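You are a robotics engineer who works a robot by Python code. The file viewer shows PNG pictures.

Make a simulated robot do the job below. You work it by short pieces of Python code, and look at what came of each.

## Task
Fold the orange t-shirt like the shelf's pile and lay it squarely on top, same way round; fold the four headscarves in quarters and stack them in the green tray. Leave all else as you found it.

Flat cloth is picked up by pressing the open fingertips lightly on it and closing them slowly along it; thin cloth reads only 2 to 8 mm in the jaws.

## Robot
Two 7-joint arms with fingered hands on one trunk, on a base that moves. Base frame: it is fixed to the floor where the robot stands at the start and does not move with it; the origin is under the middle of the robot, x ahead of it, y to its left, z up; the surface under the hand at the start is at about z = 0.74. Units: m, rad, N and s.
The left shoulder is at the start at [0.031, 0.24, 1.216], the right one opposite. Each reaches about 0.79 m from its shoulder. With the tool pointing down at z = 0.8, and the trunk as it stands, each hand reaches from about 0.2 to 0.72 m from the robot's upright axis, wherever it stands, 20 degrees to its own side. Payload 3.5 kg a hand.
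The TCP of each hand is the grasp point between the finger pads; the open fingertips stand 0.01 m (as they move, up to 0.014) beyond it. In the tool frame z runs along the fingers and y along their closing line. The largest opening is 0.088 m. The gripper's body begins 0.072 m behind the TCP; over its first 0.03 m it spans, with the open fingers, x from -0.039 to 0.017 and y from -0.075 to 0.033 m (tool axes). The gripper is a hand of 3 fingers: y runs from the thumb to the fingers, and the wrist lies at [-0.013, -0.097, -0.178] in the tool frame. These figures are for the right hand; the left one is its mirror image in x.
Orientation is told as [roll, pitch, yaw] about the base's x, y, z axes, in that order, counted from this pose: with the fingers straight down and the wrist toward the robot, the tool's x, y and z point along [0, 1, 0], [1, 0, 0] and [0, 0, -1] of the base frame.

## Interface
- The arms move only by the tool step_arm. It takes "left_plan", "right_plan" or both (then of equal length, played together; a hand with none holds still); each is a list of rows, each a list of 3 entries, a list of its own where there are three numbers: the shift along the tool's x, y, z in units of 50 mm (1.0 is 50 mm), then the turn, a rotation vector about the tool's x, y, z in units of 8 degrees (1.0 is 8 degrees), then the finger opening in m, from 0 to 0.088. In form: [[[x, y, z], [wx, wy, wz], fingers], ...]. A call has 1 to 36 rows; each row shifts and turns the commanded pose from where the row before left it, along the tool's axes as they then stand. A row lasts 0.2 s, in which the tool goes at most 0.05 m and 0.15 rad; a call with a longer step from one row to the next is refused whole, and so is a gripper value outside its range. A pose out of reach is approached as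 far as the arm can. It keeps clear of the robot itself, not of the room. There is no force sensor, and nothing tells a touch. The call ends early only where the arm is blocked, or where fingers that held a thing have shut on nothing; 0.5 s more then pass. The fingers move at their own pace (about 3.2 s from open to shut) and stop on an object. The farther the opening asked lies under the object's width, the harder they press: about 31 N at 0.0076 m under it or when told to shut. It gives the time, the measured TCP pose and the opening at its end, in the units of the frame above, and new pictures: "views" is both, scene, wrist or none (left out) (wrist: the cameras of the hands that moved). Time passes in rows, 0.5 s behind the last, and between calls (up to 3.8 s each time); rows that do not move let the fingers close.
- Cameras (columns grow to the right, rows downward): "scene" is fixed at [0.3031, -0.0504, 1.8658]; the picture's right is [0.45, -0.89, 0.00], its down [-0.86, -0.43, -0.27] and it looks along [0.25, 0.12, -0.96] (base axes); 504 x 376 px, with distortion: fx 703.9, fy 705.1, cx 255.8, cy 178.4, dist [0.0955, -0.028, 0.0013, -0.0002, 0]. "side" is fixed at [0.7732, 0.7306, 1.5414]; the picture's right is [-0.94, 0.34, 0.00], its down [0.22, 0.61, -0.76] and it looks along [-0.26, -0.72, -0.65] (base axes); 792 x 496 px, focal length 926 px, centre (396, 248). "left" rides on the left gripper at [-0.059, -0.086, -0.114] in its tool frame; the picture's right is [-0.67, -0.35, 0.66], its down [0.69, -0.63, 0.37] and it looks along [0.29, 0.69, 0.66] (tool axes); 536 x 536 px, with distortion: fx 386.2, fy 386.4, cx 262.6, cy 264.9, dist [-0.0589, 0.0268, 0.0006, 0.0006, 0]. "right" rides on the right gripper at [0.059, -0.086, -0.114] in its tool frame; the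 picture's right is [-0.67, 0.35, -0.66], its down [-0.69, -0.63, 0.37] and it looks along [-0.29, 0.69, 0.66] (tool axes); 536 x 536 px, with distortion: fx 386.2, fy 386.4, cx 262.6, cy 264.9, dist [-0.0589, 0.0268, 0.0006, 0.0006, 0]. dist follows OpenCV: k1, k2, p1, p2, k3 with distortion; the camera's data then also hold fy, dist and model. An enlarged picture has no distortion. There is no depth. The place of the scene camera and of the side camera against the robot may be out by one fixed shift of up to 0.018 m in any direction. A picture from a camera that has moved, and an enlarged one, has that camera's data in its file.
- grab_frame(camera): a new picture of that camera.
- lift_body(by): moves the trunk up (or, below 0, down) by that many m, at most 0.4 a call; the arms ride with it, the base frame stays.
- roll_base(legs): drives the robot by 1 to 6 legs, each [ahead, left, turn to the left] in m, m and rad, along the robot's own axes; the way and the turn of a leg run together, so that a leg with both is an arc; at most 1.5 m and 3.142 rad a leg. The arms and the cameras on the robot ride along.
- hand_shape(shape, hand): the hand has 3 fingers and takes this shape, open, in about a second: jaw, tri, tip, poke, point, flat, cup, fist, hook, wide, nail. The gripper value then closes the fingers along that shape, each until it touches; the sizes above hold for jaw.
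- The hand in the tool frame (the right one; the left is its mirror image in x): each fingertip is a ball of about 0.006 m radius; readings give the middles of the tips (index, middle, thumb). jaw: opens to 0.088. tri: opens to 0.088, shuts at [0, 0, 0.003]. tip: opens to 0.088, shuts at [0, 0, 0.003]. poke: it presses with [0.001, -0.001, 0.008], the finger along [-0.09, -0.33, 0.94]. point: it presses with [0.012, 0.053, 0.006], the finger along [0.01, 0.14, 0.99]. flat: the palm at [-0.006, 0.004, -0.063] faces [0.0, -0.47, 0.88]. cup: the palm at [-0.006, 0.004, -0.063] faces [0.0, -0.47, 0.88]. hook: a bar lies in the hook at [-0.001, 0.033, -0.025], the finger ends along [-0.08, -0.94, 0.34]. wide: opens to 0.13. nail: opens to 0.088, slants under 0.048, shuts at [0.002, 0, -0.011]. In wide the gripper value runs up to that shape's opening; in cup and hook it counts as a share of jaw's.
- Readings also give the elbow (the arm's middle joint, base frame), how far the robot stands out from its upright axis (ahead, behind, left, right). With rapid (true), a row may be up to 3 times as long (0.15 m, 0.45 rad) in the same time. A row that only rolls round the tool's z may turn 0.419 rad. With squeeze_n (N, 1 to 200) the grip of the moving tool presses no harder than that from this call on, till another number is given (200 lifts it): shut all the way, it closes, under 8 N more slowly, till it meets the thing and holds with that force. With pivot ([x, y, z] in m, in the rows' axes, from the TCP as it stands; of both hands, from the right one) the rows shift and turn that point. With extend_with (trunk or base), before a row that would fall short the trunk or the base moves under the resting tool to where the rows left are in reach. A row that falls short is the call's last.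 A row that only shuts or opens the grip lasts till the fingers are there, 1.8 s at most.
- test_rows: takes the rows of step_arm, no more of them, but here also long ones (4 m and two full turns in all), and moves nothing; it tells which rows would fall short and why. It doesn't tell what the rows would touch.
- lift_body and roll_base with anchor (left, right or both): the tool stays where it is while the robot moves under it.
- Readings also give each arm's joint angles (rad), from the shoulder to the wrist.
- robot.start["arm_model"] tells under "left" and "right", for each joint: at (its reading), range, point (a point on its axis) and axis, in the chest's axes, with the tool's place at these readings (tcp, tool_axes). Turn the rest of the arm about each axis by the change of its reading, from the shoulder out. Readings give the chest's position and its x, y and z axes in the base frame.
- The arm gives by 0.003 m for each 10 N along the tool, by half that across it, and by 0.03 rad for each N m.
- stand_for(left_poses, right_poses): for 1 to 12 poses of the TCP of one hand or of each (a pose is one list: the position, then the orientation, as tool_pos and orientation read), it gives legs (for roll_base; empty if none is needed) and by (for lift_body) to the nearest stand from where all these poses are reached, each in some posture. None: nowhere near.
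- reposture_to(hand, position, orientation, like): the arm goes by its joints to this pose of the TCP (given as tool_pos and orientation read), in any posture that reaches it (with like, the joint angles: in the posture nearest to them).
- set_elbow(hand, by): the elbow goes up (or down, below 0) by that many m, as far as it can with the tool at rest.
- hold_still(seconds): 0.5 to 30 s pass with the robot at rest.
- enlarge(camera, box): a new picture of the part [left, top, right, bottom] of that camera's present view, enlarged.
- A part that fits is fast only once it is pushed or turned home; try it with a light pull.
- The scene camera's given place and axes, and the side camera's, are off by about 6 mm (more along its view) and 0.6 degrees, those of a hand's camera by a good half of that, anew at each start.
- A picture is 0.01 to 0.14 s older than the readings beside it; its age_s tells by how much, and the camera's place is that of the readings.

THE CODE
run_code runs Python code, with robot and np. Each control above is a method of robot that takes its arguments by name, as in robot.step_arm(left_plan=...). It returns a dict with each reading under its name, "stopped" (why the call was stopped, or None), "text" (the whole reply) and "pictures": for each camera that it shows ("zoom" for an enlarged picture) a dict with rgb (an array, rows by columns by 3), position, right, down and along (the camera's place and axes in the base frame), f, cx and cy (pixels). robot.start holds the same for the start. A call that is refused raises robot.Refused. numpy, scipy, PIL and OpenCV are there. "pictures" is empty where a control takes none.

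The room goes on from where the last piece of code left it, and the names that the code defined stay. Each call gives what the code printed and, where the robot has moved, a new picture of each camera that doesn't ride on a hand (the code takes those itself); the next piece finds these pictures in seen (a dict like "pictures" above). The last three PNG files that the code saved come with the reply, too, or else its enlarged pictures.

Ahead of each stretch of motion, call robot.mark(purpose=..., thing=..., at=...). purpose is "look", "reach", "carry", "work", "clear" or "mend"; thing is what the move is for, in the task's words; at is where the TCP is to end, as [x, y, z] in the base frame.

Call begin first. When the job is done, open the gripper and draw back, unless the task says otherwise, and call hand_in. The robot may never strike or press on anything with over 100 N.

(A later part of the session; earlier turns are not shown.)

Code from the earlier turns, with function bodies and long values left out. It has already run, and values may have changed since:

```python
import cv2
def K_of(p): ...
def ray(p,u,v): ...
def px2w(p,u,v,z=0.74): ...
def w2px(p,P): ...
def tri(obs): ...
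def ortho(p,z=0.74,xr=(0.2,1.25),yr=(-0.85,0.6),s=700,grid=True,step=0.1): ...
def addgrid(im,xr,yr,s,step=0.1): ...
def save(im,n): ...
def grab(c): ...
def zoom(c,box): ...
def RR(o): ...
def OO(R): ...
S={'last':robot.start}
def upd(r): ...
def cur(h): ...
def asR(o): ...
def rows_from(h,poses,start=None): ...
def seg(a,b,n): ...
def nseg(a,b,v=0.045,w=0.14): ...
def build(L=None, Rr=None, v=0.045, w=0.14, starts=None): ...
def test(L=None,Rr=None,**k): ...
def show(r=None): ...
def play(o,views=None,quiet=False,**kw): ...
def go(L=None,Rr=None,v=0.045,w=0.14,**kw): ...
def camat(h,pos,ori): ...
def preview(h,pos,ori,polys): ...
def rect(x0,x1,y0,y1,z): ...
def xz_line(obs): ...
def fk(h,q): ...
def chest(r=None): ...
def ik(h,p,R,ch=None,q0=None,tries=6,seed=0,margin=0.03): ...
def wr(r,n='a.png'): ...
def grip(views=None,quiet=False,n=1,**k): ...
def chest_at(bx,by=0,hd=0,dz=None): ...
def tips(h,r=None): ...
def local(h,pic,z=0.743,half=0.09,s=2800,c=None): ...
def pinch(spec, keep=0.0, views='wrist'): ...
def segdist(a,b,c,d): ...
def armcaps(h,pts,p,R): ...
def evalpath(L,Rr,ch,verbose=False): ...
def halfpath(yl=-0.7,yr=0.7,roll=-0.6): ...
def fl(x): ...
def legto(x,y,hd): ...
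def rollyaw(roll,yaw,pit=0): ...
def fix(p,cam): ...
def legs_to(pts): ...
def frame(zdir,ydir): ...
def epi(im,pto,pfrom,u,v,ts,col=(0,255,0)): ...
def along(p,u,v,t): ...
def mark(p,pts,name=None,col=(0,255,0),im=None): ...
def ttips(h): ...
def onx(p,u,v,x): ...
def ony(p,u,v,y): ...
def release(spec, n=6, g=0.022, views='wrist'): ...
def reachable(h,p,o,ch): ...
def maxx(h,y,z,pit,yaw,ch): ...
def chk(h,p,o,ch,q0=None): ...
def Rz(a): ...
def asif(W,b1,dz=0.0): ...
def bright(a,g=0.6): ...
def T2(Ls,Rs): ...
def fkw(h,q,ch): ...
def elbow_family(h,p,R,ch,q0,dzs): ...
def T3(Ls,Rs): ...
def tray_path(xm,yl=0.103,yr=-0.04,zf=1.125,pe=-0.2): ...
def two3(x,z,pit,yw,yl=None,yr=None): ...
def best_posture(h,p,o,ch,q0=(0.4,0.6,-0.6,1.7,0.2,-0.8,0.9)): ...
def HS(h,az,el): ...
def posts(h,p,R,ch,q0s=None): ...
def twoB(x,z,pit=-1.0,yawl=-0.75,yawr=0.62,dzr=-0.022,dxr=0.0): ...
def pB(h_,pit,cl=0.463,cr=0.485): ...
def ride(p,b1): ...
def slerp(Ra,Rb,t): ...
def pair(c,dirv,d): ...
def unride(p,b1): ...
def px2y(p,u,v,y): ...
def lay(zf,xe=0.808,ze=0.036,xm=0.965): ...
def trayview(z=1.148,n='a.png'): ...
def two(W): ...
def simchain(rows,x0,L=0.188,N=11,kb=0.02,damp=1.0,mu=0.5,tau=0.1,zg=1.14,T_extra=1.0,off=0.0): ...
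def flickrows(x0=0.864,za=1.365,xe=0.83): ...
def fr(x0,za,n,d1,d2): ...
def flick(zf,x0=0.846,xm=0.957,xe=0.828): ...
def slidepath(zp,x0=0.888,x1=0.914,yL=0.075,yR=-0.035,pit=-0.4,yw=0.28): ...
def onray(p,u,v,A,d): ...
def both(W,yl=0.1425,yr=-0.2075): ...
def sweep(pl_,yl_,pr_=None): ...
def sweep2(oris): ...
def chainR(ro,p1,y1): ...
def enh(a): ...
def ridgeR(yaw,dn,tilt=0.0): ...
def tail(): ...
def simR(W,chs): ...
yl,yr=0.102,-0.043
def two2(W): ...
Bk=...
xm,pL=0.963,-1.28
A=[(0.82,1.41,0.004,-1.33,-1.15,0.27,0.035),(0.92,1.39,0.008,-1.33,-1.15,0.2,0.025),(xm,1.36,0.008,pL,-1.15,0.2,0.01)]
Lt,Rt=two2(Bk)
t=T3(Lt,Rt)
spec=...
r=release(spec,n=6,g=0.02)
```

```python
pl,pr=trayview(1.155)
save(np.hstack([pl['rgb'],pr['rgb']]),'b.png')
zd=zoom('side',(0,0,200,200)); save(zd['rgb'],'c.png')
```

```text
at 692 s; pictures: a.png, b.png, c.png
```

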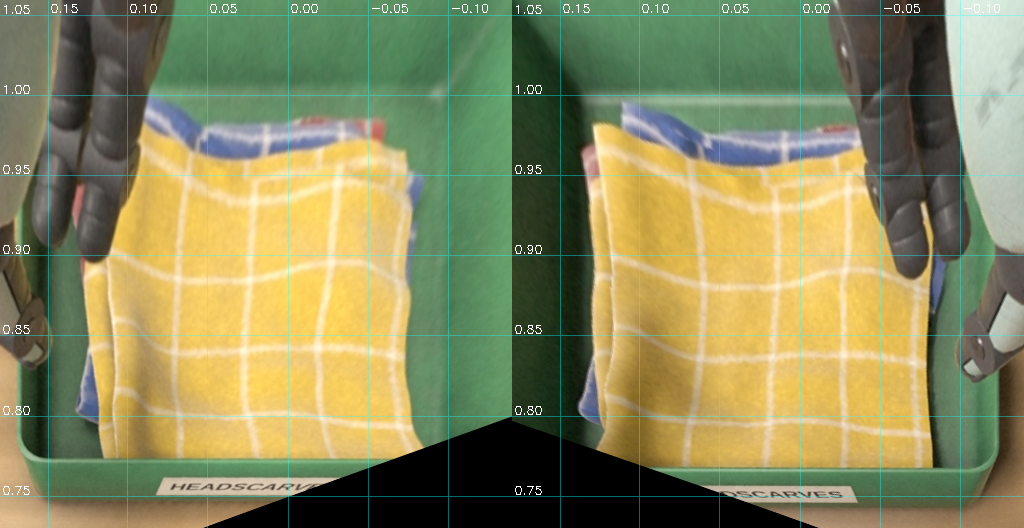

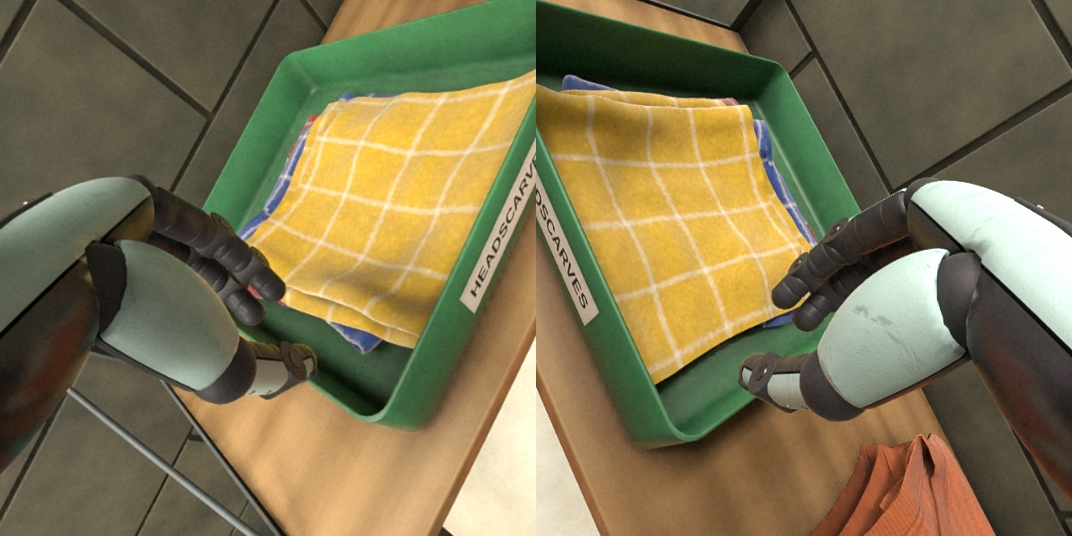

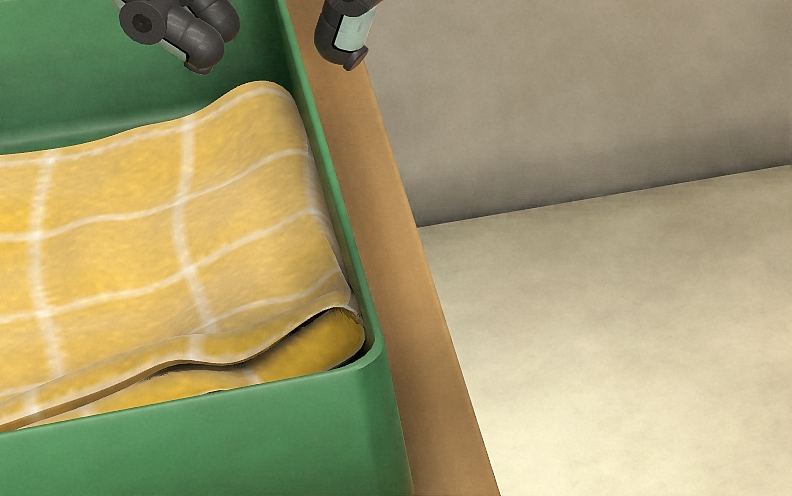

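```python
Ls,Rs=slidepath(1.1465,x0=0.888,x1=0.911,yL=0.07,yR=-0.045,yw=0.34)
t=T3(Ls,Rs);print(t,evalpath(Ls,Rs,chest()))
if t.startswith('every'):
    robot.mark(purpose='work',thing='stack of headscarves (slide it off the tray wall)',at=[0.911,0.07,1.1465])
    r=go(Ls,Rs)
    if not r['stopped']:
        Lw=[((0.86,0.10,1.245),(0,-0.25,-0.38),0.022),((0.765,0.14,1.28),(0,-0.05,-0.45),0.03)]
        Rw=[((0.86,-0.06,1.245),(0,-0.25,0.4),0.022),((0.765,-0.09,1.28),(0,-0.05,0.45),0.03)]
        robot.mark(purpose='clear',thing='stack of headscarves',at=[0.765,0.14,1.28])
        r=go(Lw,Rw)
    pl,pr=trayview(1.152)
    save(np.hstack([pl['rgb'],pr['rgb']]),'b.png')
    zd=zoom('side',(0,0,200,200)); save(zd['rgb'],'c.png')
```

```text
every row is in reach [(np.float64(0.0), np.float64(0.0), np.float64(0.034)), (np.float64(0.0), np.float64(0.0), np.float64(0.04)), (np.float64(0.0), np.float64(0.0), np.float64(0.04)), (np.float64(0.0), np.float64(0.0), np.float64(0.04)), (np.float64(0.0), np.float64(0.0), np.float64(0.04))]
t 696.0 stopped None base [0.1438, 0.0359, 0.004] chest [0.1399, 0.035, 1.2157] travel [-0.291, 0.164]
  left [0.9104, 0.0689, 1.181] [-0.005, -0.4, -0.342] w 0.0231 elb [0.489, 0.228, 1.29] q [1.868, 0.335, -1.74, 0.417, 2.129, -0.635, 0.304]
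  right [0.9082, -0.0455, 1.1811] [-0.003, -0.401, 0.374] w 0.0238 elb [0.489, -0.212, 1.312] q [1.89, 0.539, -1.843, 0.668, 2.171, -0.536, 0.272]
t 698.1 stopped None base [0.1438, 0.0359, 0.004] chest [0.1385, 0.0353, 1.2158] travel [-0.291, 0.164]
  left [0.7606, 0.1411, 1.2812] [0.0, -0.051, -0.447] w 0.0304 elb [0.426, 0.35, 1.415] q [2.208, 0.853, -1.812, 1.145, 2.381, -1.136, 0.55]
  right [0.7642, -0.0893, 1.2808] [0.002, -0.051, 0.449] w 0.0309 elb [0.422, -0.287, 1.42] q [2.234, 0.894, -1.888, 1.154, 2.442, -1.105, 0.478]
at 698 s; pictures: scene, side, a.png, b.png, c.png
```

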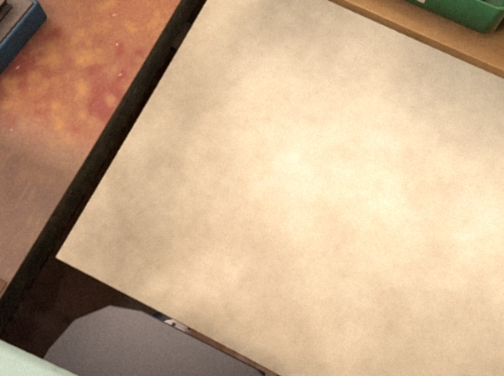

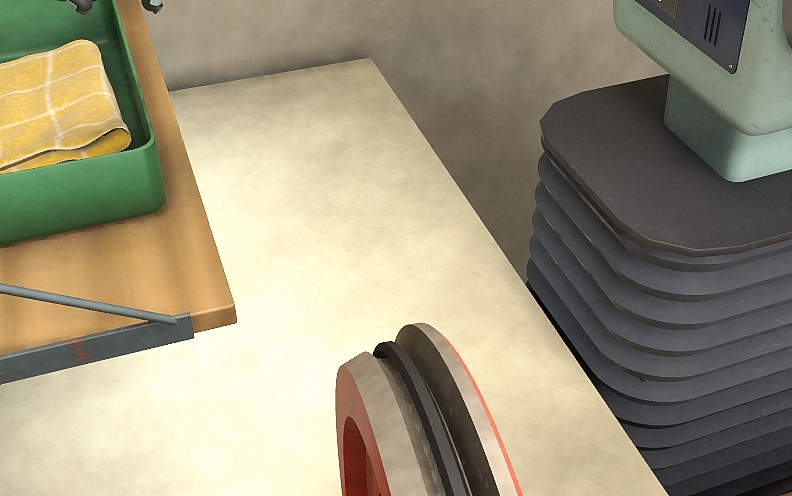

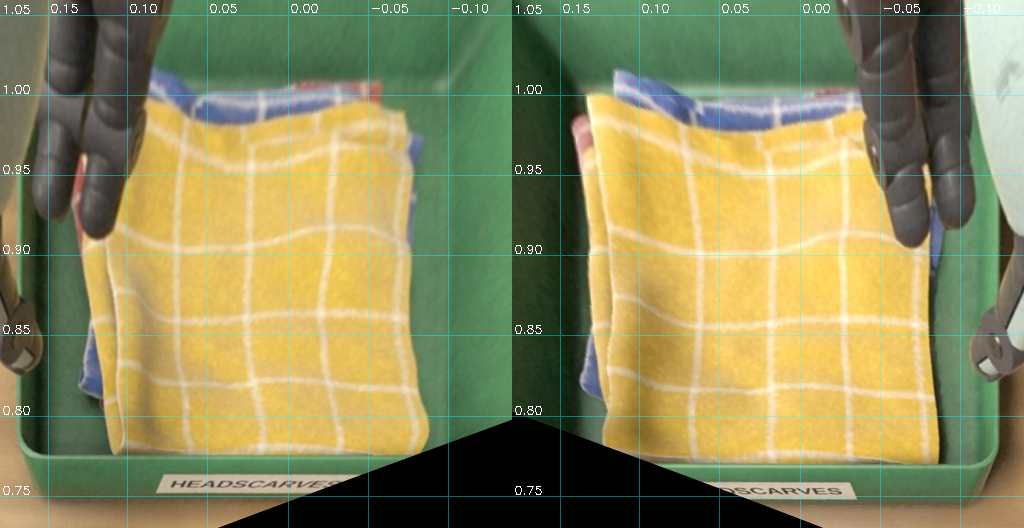

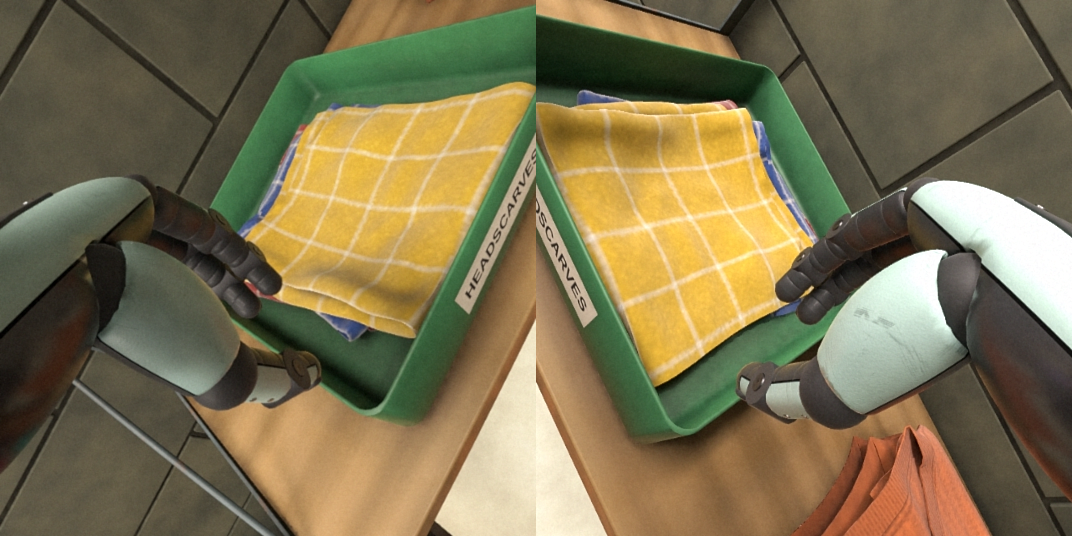

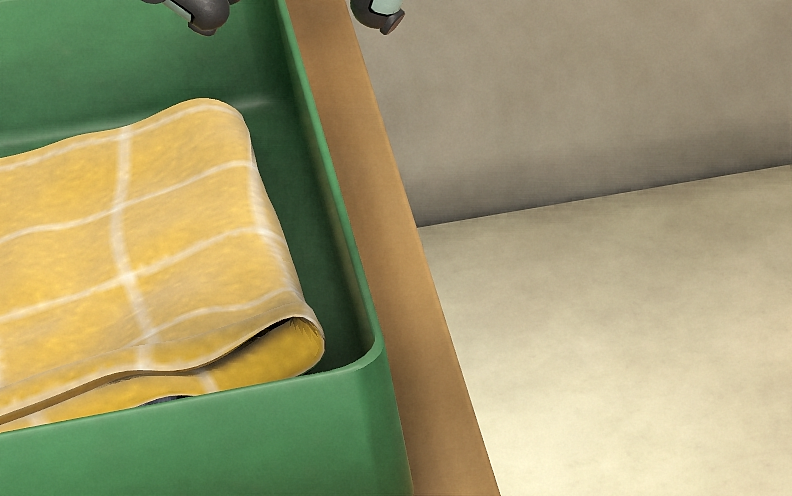

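```python
Lw=[((0.68,0.14,1.36),(0,-0.15,-0.8),0.05),((0.63,0.10,1.42),(0,-0.2,-1.1),0.06)]
Rw=[((0.68,-0.14,1.36),(0,-0.15,0.8),0.05),((0.63,-0.17,1.42),(0,-0.25,1.15),0.06)]
t=T3(Lw,Rw);print(t,evalpath(Lw,Rw,chest()))
if t.startswith('every'):
    robot.mark(purpose='look',thing='fourth headscarf (shelf ends), t-shirt pile',at=[0.63,0.10,1.42])
    r=go(Lw,Rw,views='wrist')
    save(cv2.resize(bright(r['pictures']['left']['rgb'],0.8),None,fx=1.6,fy=1.6,interpolation=cv2.INTER_CUBIC),'a.png')
    save(cv2.resize(bright(r['pictures']['right']['rgb'],0.8),None,fx=1.6,fy=1.6,interpolation=cv2.INTER_CUBIC),'b.png')
```

```text
every row is in reach [(np.float64(0.0), np.float64(0.0), np.float64(0.23)), (np.float64(0.0), np.float64(0.0), np.float64(0.22))]
t 700.6 stopped None base [0.1438, 0.0359, 0.004] chest [0.1385, 0.0348, 1.2156] travel [-0.291, 0.164]
  left [0.6318, 0.0988, 1.4194] [0.0, -0.199, -1.101] w 0.0585 elb [0.409, 0.387, 1.416] q [2.149, 0.984, -1.199, 1.222, 2.662, -1.538, 0.253]
  right [0.6314, -0.1697, 1.4198] [0.003, -0.244, 1.148] w 0.0575 elb [0.383, -0.386, 1.384] q [1.997, 1.241, -1.073, 1.18, 2.861, -1.784, 0.091]
at 701 s; pictures: scene, side, a.png, b.png
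```

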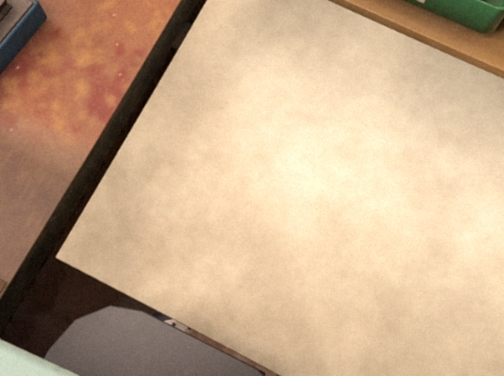

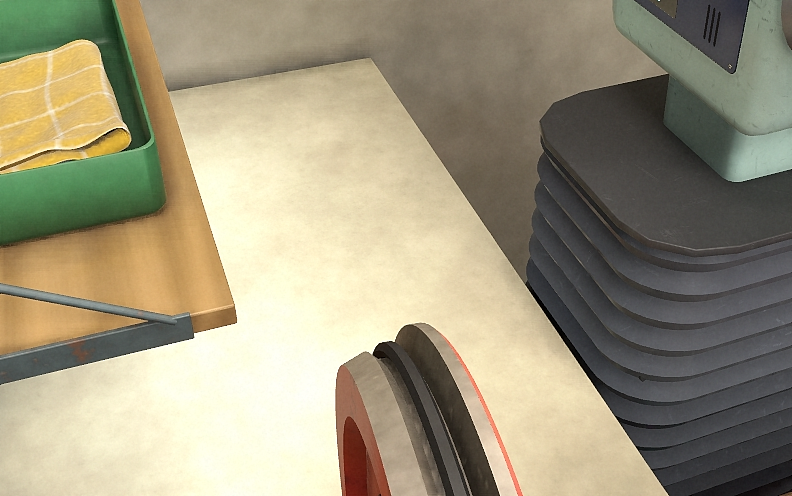

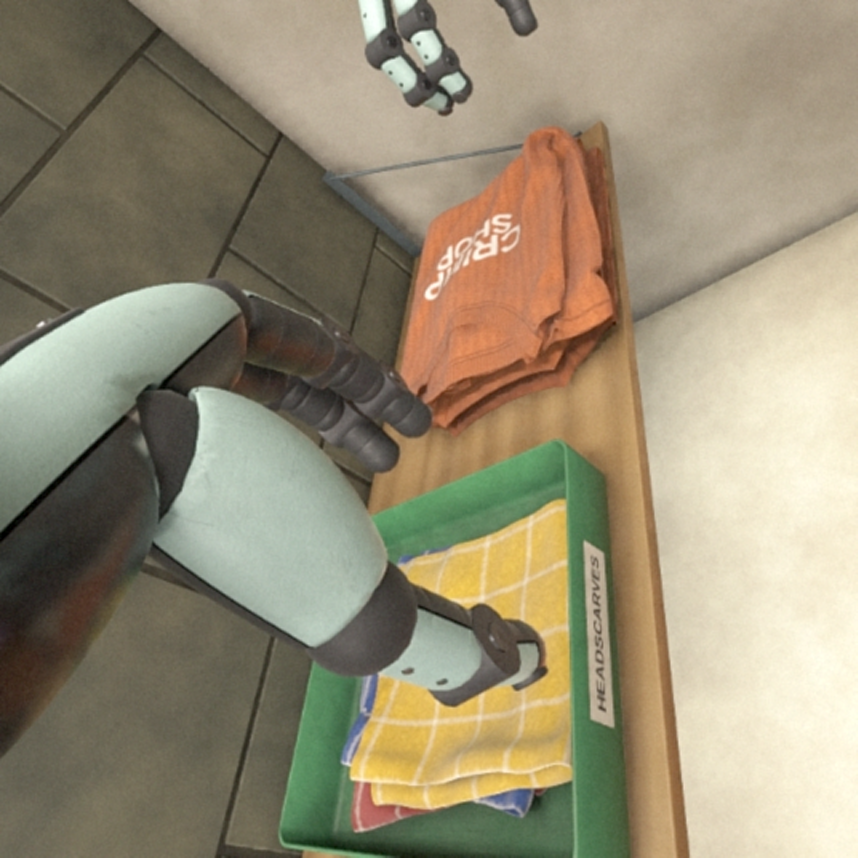

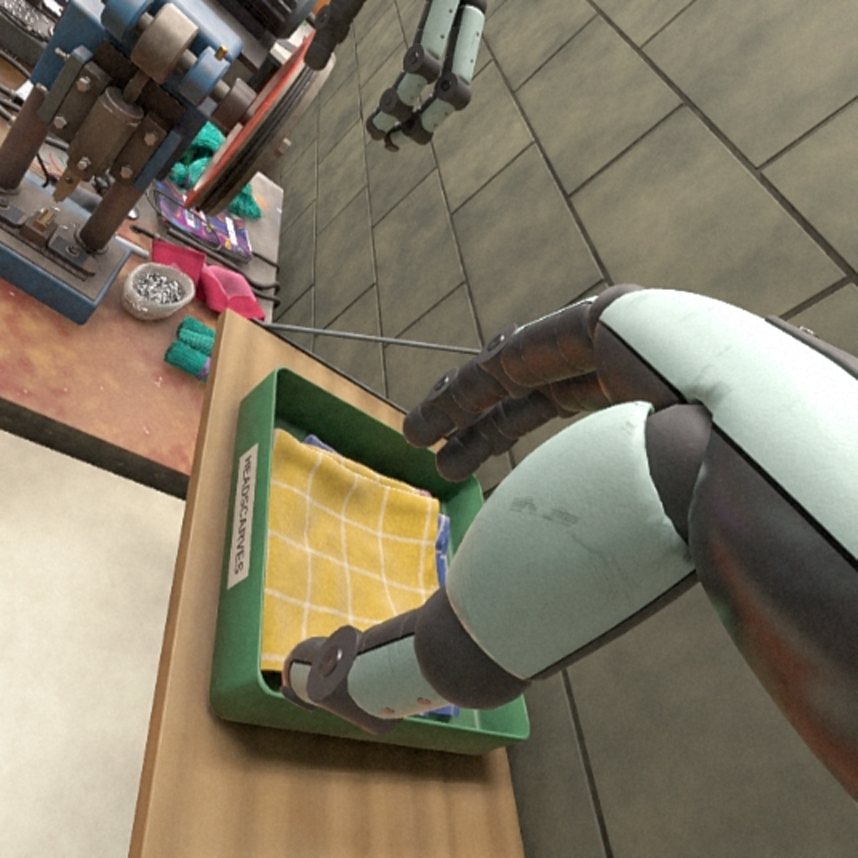

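```python
z1=zoom('left',(230,60,410,290)); save(bright(z1['rgb'],0.85),'a.png')
z2=zoom('right',(60,110,190,240)); save(bright(z2['rgb'],0.85),'b.png')
z3=zoom('left',(200,310,400,536)); save(bright(z3['rgb'],0.85),'c.png')
```

```text
at 701 s; pictures: a.png, b.png, c.png
```

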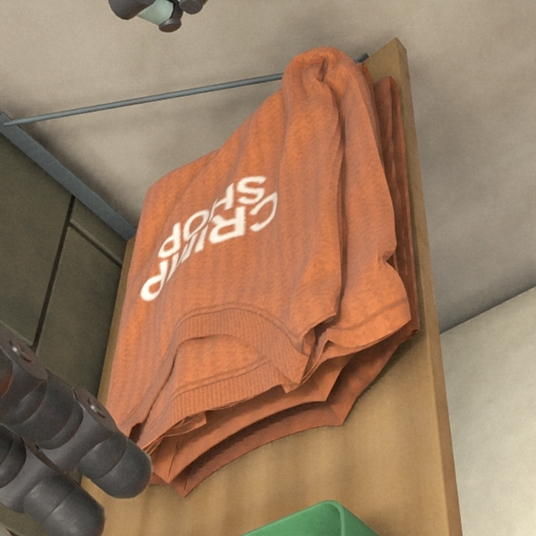

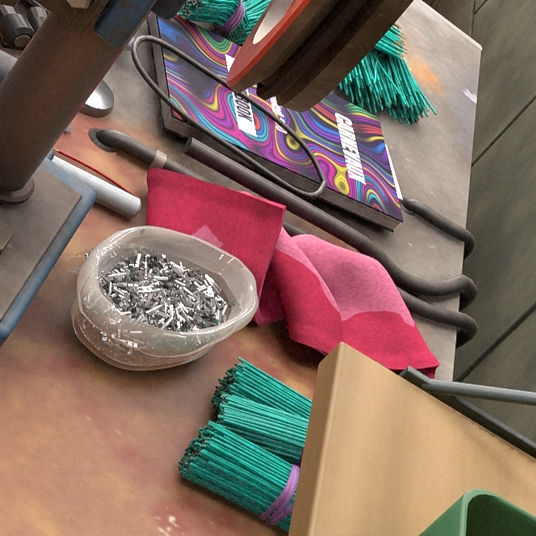

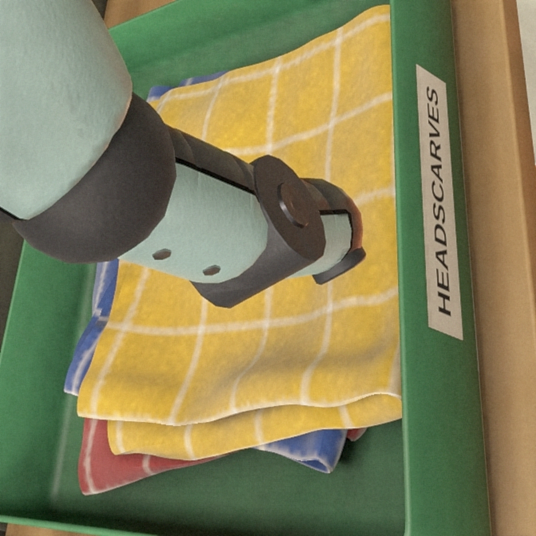

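```python
B4=(-0.04,-0.03,0.0)
Lw=[((0.60,0.17,1.25),(0,-0.35,-0.7),0.07),((0.56,0.25,1.0),(0,-0.3,-0.3),0.08)]
Rw=[((0.60,-0.22,1.25),(0,-0.35,0.7),0.07),((0.56,-0.30,1.0),(0,-0.3,0.3),0.08)]
Rv=[((0.27,-0.42,0.92),(0,-0.1,0.2),0.08),((0.20,-0.43,0.84),(0,-0.1,0.15),0.08),((0.19,-0.42,0.68),(0,-0.1,0.15),0.08),((0.19,-0.36,0.66),(0,-0.1,1.1),0.08)]
print(T3(Lw,Rw)); 
for k in (1,2,3,4): print(T3(None,Rw+asif(Rv[:k],B4))[:200])
q=np.array(S['last']['right_joint angles'])
for w in build(None,Rw+asif(Rv,B4))['right'][::3]:
    e,q,P=ik('right',w[0],w[1],chest(),q,tries=1);print(round(e,3),q.round(2),ride(P[3],B4).round(2))
q=np.array(S['last']['left_joint angles'])
for w in build(Lw,None)['left'][::3]:
    e,q,P=ik('left',w[0],w[1],chest(),q,tries=1);print('L',round(e,3),q.round(2),P[3].round(2))
```

```text
every row is in reach
every row is in reach
every row is in reach
every row is in reach
every row is in reach
0.0 [ 1.86  1.4  -1.05  1.46  2.72 -1.53  0.09] [ 0.17 -0.49  1.36]
0.0 [ 1.54  1.8  -1.09  2.05  2.26 -0.86  0.18] [ 0.07 -0.55  1.33]
0.0 [ 1.26  1.95 -1.23  2.29  1.62 -0.45  0.48] [ 0.03 -0.55  1.32]
0.0 [ 1.    1.88 -1.42  2.32  0.27 -0.42  1.64] [ 0.04 -0.56  1.3 ]
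0.0 [ 0.84  1.97 -1.54  2.38 -0.04 -0.42  1.88] [ 0.02 -0.56  1.31]
0.0 [ 0.68  1.89 -1.76  2.34 -0.58 -0.62  2.38] [ 0.02 -0.56  1.29]
0.0 [ 0.55  1.55 -1.86  2.06 -0.72 -0.87  2.62] [ 0.06 -0.57  1.19]
0.0 [ 0.48  1.29 -1.86  1.74 -0.91 -0.84  2.73] [ 0.08 -0.55  1.12]
0.0 [ 0.6   1.25 -1.97  1.65 -1.38 -0.67  2.82] [ 0.1  -0.54  1.11]
0.001 [ 0.91  1.06 -2.39  1.55 -1.57 -0.77  2.97] [ 0.17 -0.5   1.11]
L 0.0 [ 2.08  1.12 -1.22  1.47  2.53 -1.35  0.31] [0.4  0.42 1.4 ]
L 0.0 [ 1.94  1.43 -1.32  2.01  2.04 -0.93  0.61] [0.35 0.5  1.36]
L 0.0 [ 1.77  1.58 -1.47  2.35  1.34 -0.78  1.15] [0.31 0.53 1.33]
L 0.0 [ 1.4   1.56 -1.55  2.48  0.66 -0.92  1.71] [0.32 0.54 1.28]
at 701 s; pictures: scene, side
```

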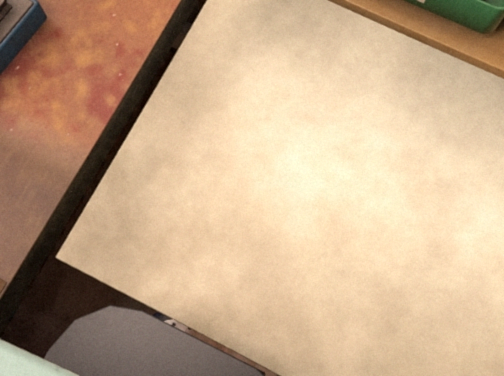

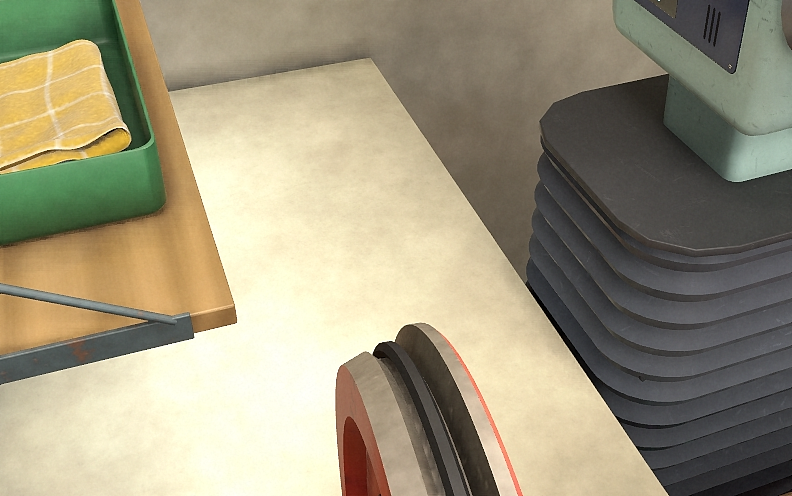

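```python
B4=(-0.035,0.0,0.0)
robot.mark(purpose='look',thing='fourth headscarf (floor under the table)',at=[0.19,-0.40,0.70])
r=upd(robot.roll_base(legs=[legto(*B4)])); show(r)
Lw=[((0.42,0.14,1.25),(0,-0.35,-0.7),0.07),((0.38,0.21,1.03),(0,-0.3,-0.2),0.08),((0.34,0.24,0.97),(0,-0.3,0.1),0.08),((0.33,0.24,0.96),(0,-0.3,0.3),0.08)]
Rw=[((0.42,-0.26,1.25),(0,-0.35,0.7),0.07),((0.36,-0.35,1.0),(0,-0.25,0.35),0.08),((0.21,-0.40,0.85),(0,-0.1,0.2),0.08),((0.19,-0.40,0.70),(0,-0.1,0.2),0.08)]
t=T3(Lw,Rw);print(t)
if t.startswith('every') and not r['stopped']:
    r=go(Lw,Rw,views='wrist')
    save(cv2.resize(bright(r['pictures']['left']['rgb'],0.7),None,fx=1.4,fy=1.4,interpolation=cv2.INTER_CUBIC),'a.png')
    save(cv2.resize(bright(r['pictures']['right']['rgb'],0.6),None,fx=1.4,fy=1.4,interpolation=cv2.INTER_CUBIC),'b.png')
    floor=[r['pictures']['left'],r['pictures']['right']]
```

```text
t 702.7 stopped None base [-0.0345, 0.0011, 0.001] chest [-0.0428, -0.0016, 1.2157] travel [-0.291, 0.163]
  left [0.4503, 0.0627, 1.4201] [0.002, -0.197, -1.101] w 0.0585 elb [0.23, 0.351, 1.416] q [2.149, 0.983, -1.201, 1.218, 2.665, -1.543, 0.255]
  right [0.4497, -0.2062, 1.4209] [0.0, -0.246, 1.148] w 0.0575 elb [0.204, -0.422, 1.384] q [1.997, 1.241, -1.073, 1.18, 2.861, -1.782, 0.091]
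left hand would fall short: row 14, 15, 16, 17, 19 (row 14: joint 4 at its end (1 is at the shoulder); short by 0.009 m and 0.035
at 703 s; pictures: scene, side
```

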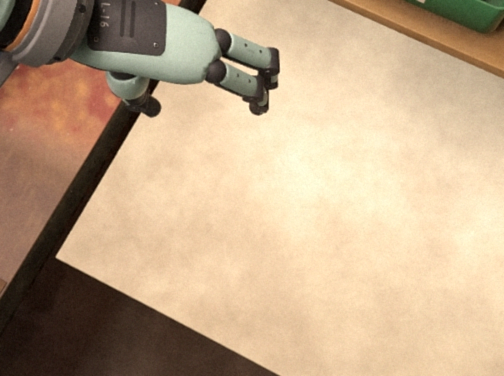

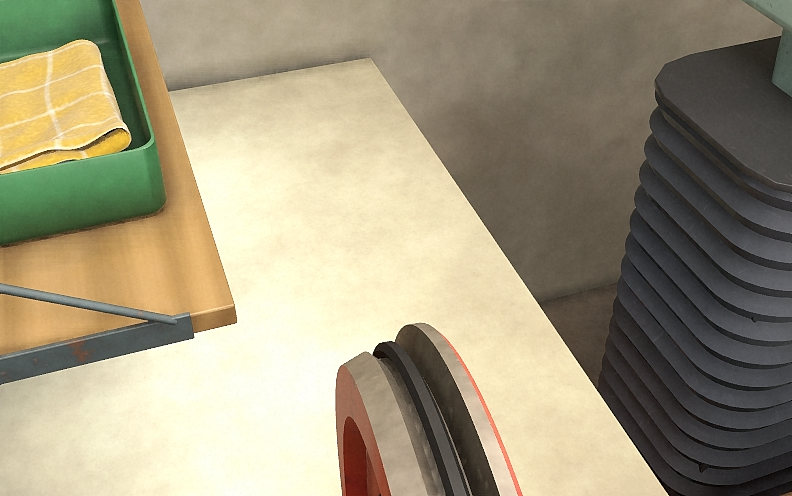

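```python
Lw=[((0.46,0.12,1.25),(0,-0.3,-0.7),0.07),((0.45,0.17,1.07),(0,-0.25,-0.3),0.08),((0.44,0.19,1.0),(0,-0.2,0.1),0.08),((0.44,0.19,0.98),(0,-0.2,0.4),0.08)]
t=T3(Lw,Rw);print(t)
if t.startswith('every'):
    r=go(Lw,Rw,views='wrist')
    save(cv2.resize(bright(r['pictures']['left']['rgb'],0.7),None,fx=1.4,fy=1.4,interpolation=cv2.INTER_CUBIC),'a.png')
    save(cv2.resize(bright(r['pictures']['right']['rgb'],0.6),None,fx=1.4,fy=1.4,interpolation=cv2.INTER_CUBIC),'b.png')
    floor=[r['pictures']['right']]
```

```text
every row is in reach
t 708.0 stopped None base [-0.0344, 0.0012, 0.001] chest [-0.0418, -0.0015, 1.2168] travel [-0.291, 0.163]
  left [0.4411, 0.1895, 0.9792] [-0.002, -0.195, 0.403] w 0.0787 elb [0.259, 0.415, 1.237] q [1.452, 1.023, -1.597, 2.173, 1.206, -1.885, 2.627]
  right [0.192, -0.4004, 0.6996] [-0.002, -0.099, 0.201] w 0.0777 elb [0.075, -0.525, 1.141] q [0.496, 1.375, -1.885, 1.822, -0.848, -0.887, 2.754]
at 708 s; pictures: scene, side, a.png, b.png
```

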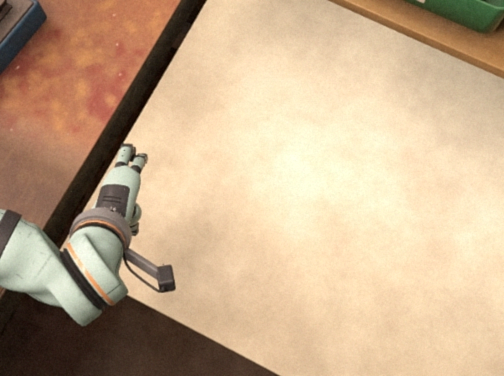

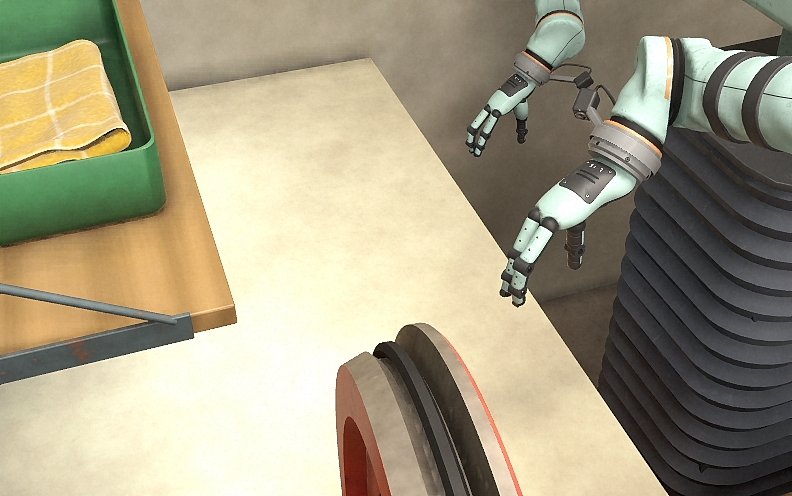

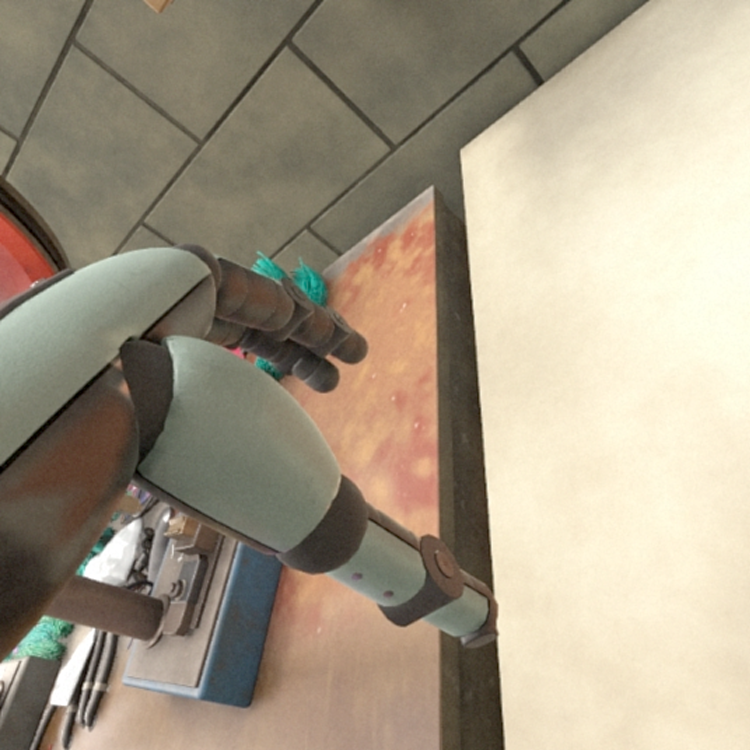

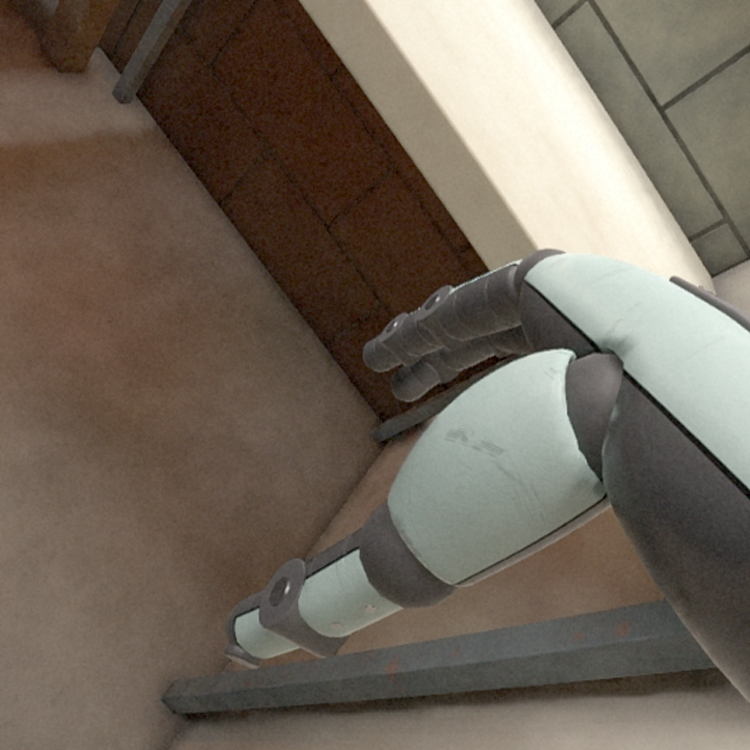

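```python
cands=[(0,-0.1,1.2),(0,0.1,1.2),(0,0.2,1.1),(0,-0.1,1.0)]
for o in cands:
    Rv=[((0.21,-0.37,0.69),o,0.08)]; t=T3(None,Rv); print(o,t[:150])
    if t.startswith('every'): break
okR=t.startswith('every')
for oL,pL_ in (((0,-0.3,1.5),(0.36,0.22,1.03)),((0,-0.2,1.3),(0.38,0.22,1.03)),((0,-0.2,1.0),(0.42,0.2,1.02))):
    Lv=[(pL_,oL,0.08)]; t=T3(Lv,None); print(oL,t[:150])
    if t.startswith('every'): break
okL=t.startswith('every')
if okR:
    r=go(Lv if okL else None,Rv,views='wrist')
    floor.append(r['pictures']['right'])
    save(cv2.resize(bright(grab('left')['rgb'],0.7),None,fx=1.4,fy=1.4,interpolation=cv2.INTER_CUBIC),'a.png')
    save(cv2.resize(bright(r['pictures']['right']['rgb'],0.6),None,fx=1.4,fy=1.4,interpolation=cv2.INTER_CUBIC),'b.png')
    save(np.hstack([bright(ortho(p,0.0,(-0.4,1.2),(-0.8,1.0),300,True,0.2),0.6) for p in floor]),'c.png')
```

```text
(0, -0.1, 1.2) every row is in reach
(0, -0.3, 1.5) left hand would fall short: row 6, 7, 8 (row 6: the arm would meet the robot's body; short by 0.009 m and 0.087 rad; the last pose
(0, -0.2, 1.3) left hand would fall short: row 6, 7 (row 6: the arm would meet the robot's body; short by 0.007 m and 0.07 rad; the last pose is 
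(0, -0.2, 1.0) every row is in reach
t 713.1 stopped None base [-0.0344, 0.0012, 0.001] chest [-0.0418, -0.0024, 1.2152] travel [-0.291, 0.163]
  left [0.4213, 0.2007, 1.0194] [0.003, -0.204, 0.995] w 0.0787 elb [0.162, 0.181, 0.963] q [0.583, -0.119, -0.211, 2.014, 0.339, -2.859, 2.026]
  right [0.2097, -0.3704, 0.6904] [0.004, -0.099, 1.201] w 0.0777 elb [-0.033, -0.495, 1.052] q [-0.185, 1.044, -0.471, 1.517, -1.382, 0.864, 1.157]
at 713 s; pictures: scene, side, a.png, b.png, c.png
```

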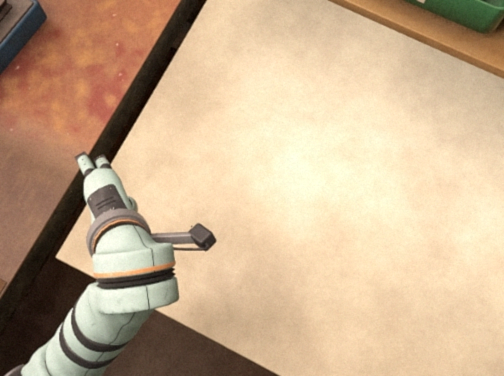

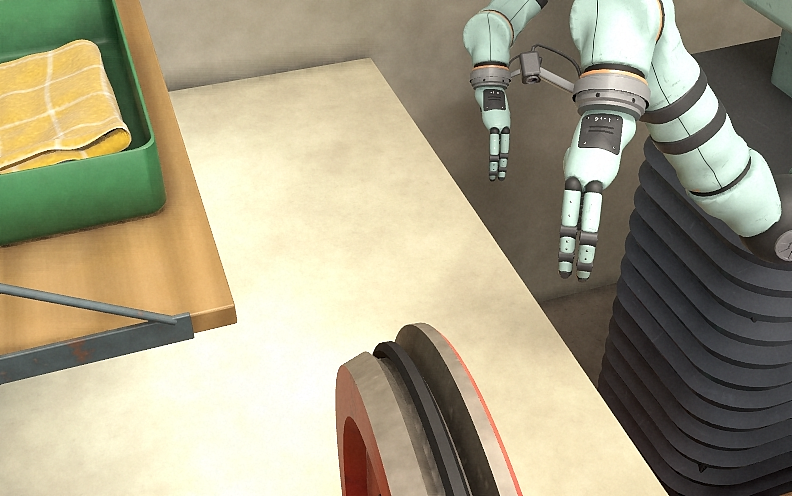

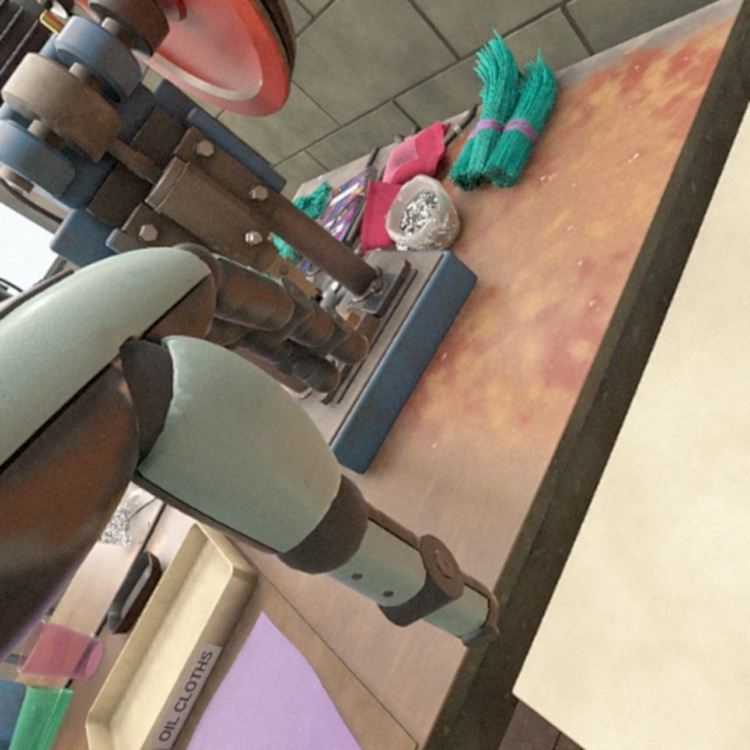

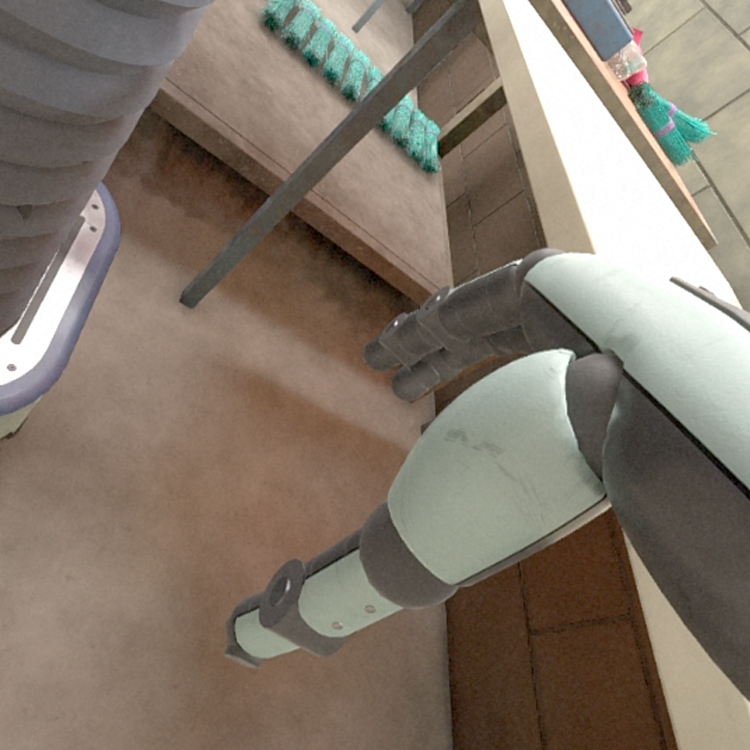

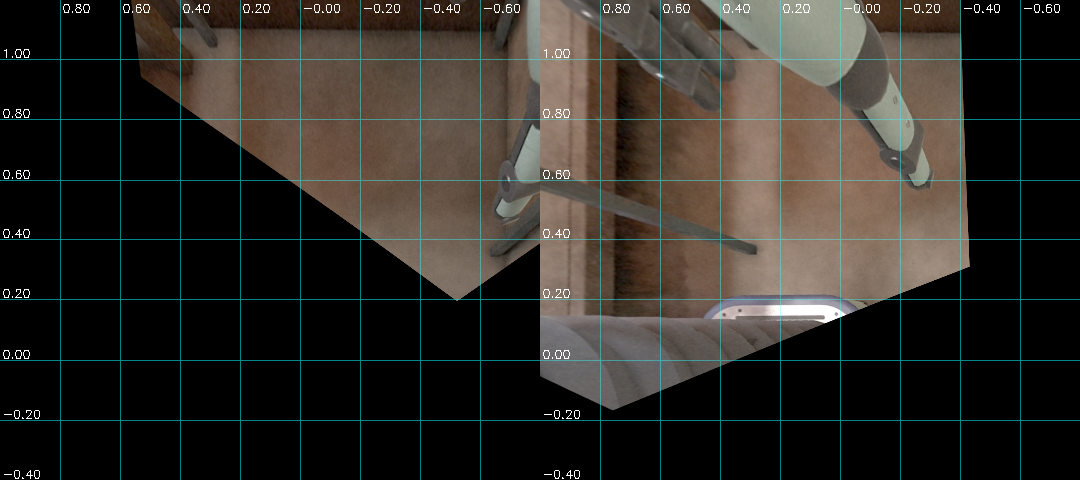

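```python
z1=zoom('left',(0,340,280,536)); save(bright(z1['rgb'],0.85),'a.png')
pl=grab('left')
save(bright(ortho(pl,0.78,(-0.3,1.1),(0.2,1.6),600,True,0.1),0.85),'b.png')
print([px2w(pl,u/1.4,v/1.4,0.78).round(2) for u,v in ((262,615),(360,748),(205,528),(255,572),(60,650),(40,720))])
print(S['last']['text'][:1500])
```

```text
[array([0.25, 0.6 , 0.78]), array([0.24, 0.39, 0.78]), array([0.27, 0.84, 0.78]), array([0.28, 0.65, 0.78]), array([-0.09,  1.16,  0.78]), array([-0.16,  1.06,  0.78])]
time: 713.1
left_tool_pos: [0.4213, 0.2007, 1.0194]
left_orientation: [0.003, -0.204, 0.995]
left_gripper_width: 0.0787
left_shape: jaw
left_fingertips: [[-0.0057, 0.0455, 0.0031], [0.0088, 0.0456, 0.003], [0.0, -0.0469, 0.0024]]
left_joint angles: [0.583, -0.119, -0.211, 2.014, 0.339, -2.859, 2.026]
left_elbow: [0.162, 0.181, 0.963]
right_tool_pos: [0.2097, -0.3704, 0.6904]
right_orientation: [0.004, -0.099, 1.201]
right_gripper_width: 0.0777
right_shape: jaw
right_fingertips: [[0.0051, 0.0463, 0.0029], [-0.0085, 0.0458, 0.0033], [-0.0001, -0.047, 0.0009]]
right_joint angles: [-0.185, 1.044, -0.471, 1.517, -1.382, 0.864, 1.157]
right_elbow: [-0.033, -0.495, 1.052]
left joints allow a turn about the tool's z of: [4.014, -0.175]
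right joints allow a turn about the tool's z of: [0.524, -3.491]
trunk travel left (down, up): [-0.291, 0.163]
robot x, y, heading: [-0.0344, 0.0012, 0.001]
stands out: [0.5, 0.25, 0.31, 0.56]
chest position: [-0.0418, -0.0024, 1.2152]
chest axes: [[0.9972, 0.0059, -0.0739], [-0.0058, 1.0, 0.0015], [0.074, -0.0011, 0.9973]]
at 713 s; pictures: a.png, b.png
```

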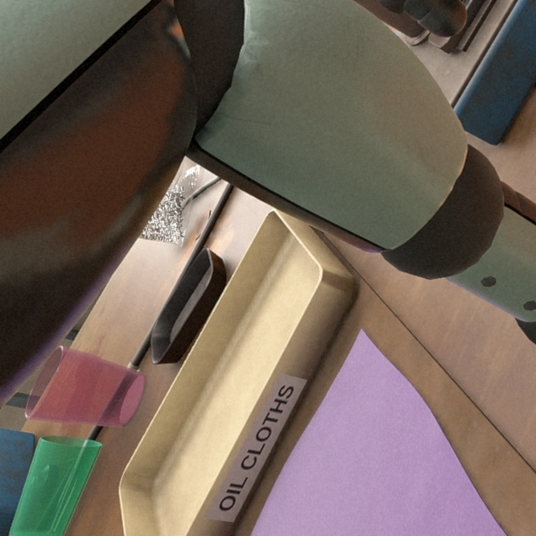

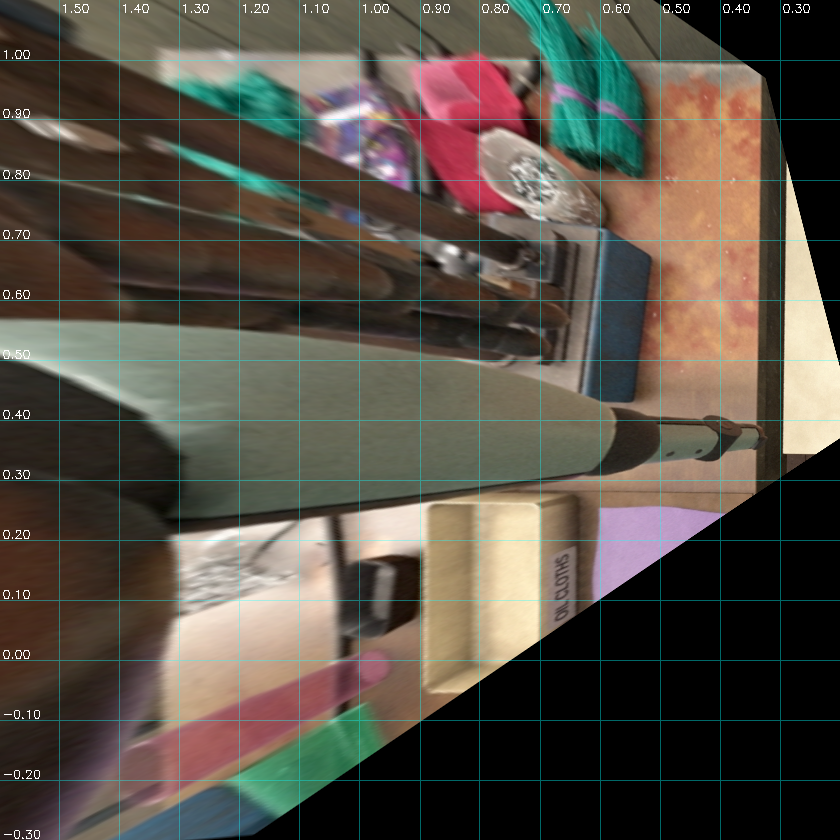

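```python
Lv=[((0.43,0.19,1.0),(0,-0.25,0.6),0.08),((0.44,0.19,0.97),(0,-0.3,0.1),0.08),((0.44,0.19,0.95),(0,-0.4,-0.2),0.08)]
good=None
for endp,endo in (((0.36,0.02,1.40),(0,-0.3,2.3)),((0.36,0.02,1.38),(0,-0.3,2.1)),((0.38,0.0,1.35),(0,-0.3,1.95)),((0.38,0.0,1.30),(0,-0.4,1.8))):
    Rv=[((0.22,-0.36,0.88),(0,-0.15,1.2),0.08),((0.37,-0.2,1.13),(0,-0.3,1.45),0.08),(endp,endo,0.08)]
    t=T3(Lv,Rv);print(endo,t[:250],evalpath(Lv,Rv,chest()))
    if t.startswith('every') and good is None: good=Rv
```

```text
(0, -0.3, 2.3) every row is in reach [(np.float64(0.0), np.float64(0.0), np.float64(0.38)), (np.float64(0.0), np.float64(0.0), np.float64(0.282)), (np.float64(0.0), np.float64(0.0), np.float64(0.325))]
(0, -0.3, 2.1) every row is in reach [(np.float64(0.0), np.float64(0.0), np.float64(0.38)), (np.float64(0.0), np.float64(0.0), np.float64(0.282)), (np.float64(0.0), np.float64(0.0), np.float64(0.309))]
(0, -0.3, 1.95) every row is in reach [(np.float64(0.0), np.float64(0.0), np.float64(0.38)), (np.float64(0.0), np.float64(0.0), np.float64(0.282)), (np.float64(0.0), np.float64(0.0), np.float64(0.302))]
(0, -0.4, 1.8) every row is in reach [(np.float64(0.0), np.float64(0.0), np.float64(0.38)), (np.float64(0.0), np.float64(0.0), np.float64(0.282)), (np.float64(0.0), np.float64(0.0), np.float64(0.267))]
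at 713 s; pictures: scene, side
```

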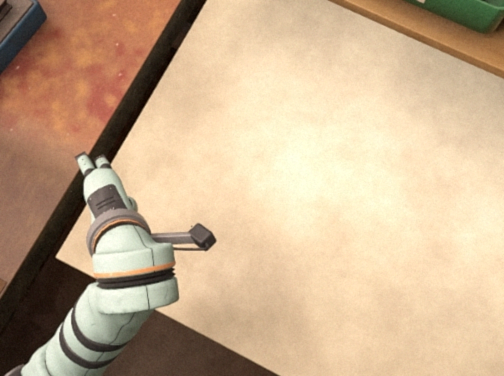

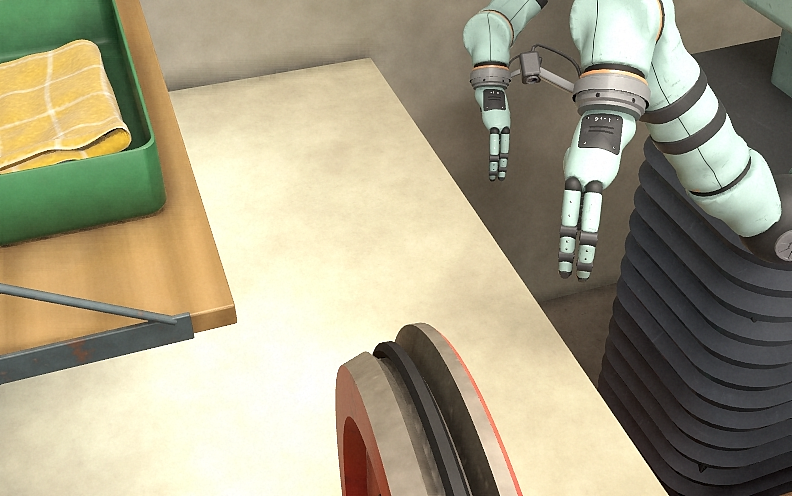

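```python
robot.mark(purpose='look',thing='fourth headscarf (side bench)',at=[0.36,0.02,1.40])
r=go(Lv,good,views='wrist')
pr=r['pictures']['right']
save(cv2.resize(bright(pr['rgb'],0.8),None,fx=1.8,fy=1.8,interpolation=cv2.INTER_CUBIC),'a.png')
save(bright(ortho(pr,0.78,(-1.2,0.8),(0.0,1.6),450,True,0.2),0.85),'b.png')
```

```text
t 718.4 stopped None base [-0.0344, 0.0012, 0.001] chest [-0.0409, 0.0013, 1.2162] travel [-0.291, 0.163]
  left [0.4392, 0.1916, 0.9506] [-0.005, -0.405, -0.195] w 0.0787 elb [0.11, 0.46, 1.039] q [0.401, 0.916, -0.613, 2.222, 0.496, -1.237, 1.292]
  right [0.3576, 0.0233, 1.4001] [0.002, -0.297, 2.3] w 0.0779 elb [0.286, -0.237, 1.379] q [2.033, 0.55, -0.906, 0.852, -1.361, 2.299, 1.306]
at 718 s; pictures: scene, side, a.png, b.png
```

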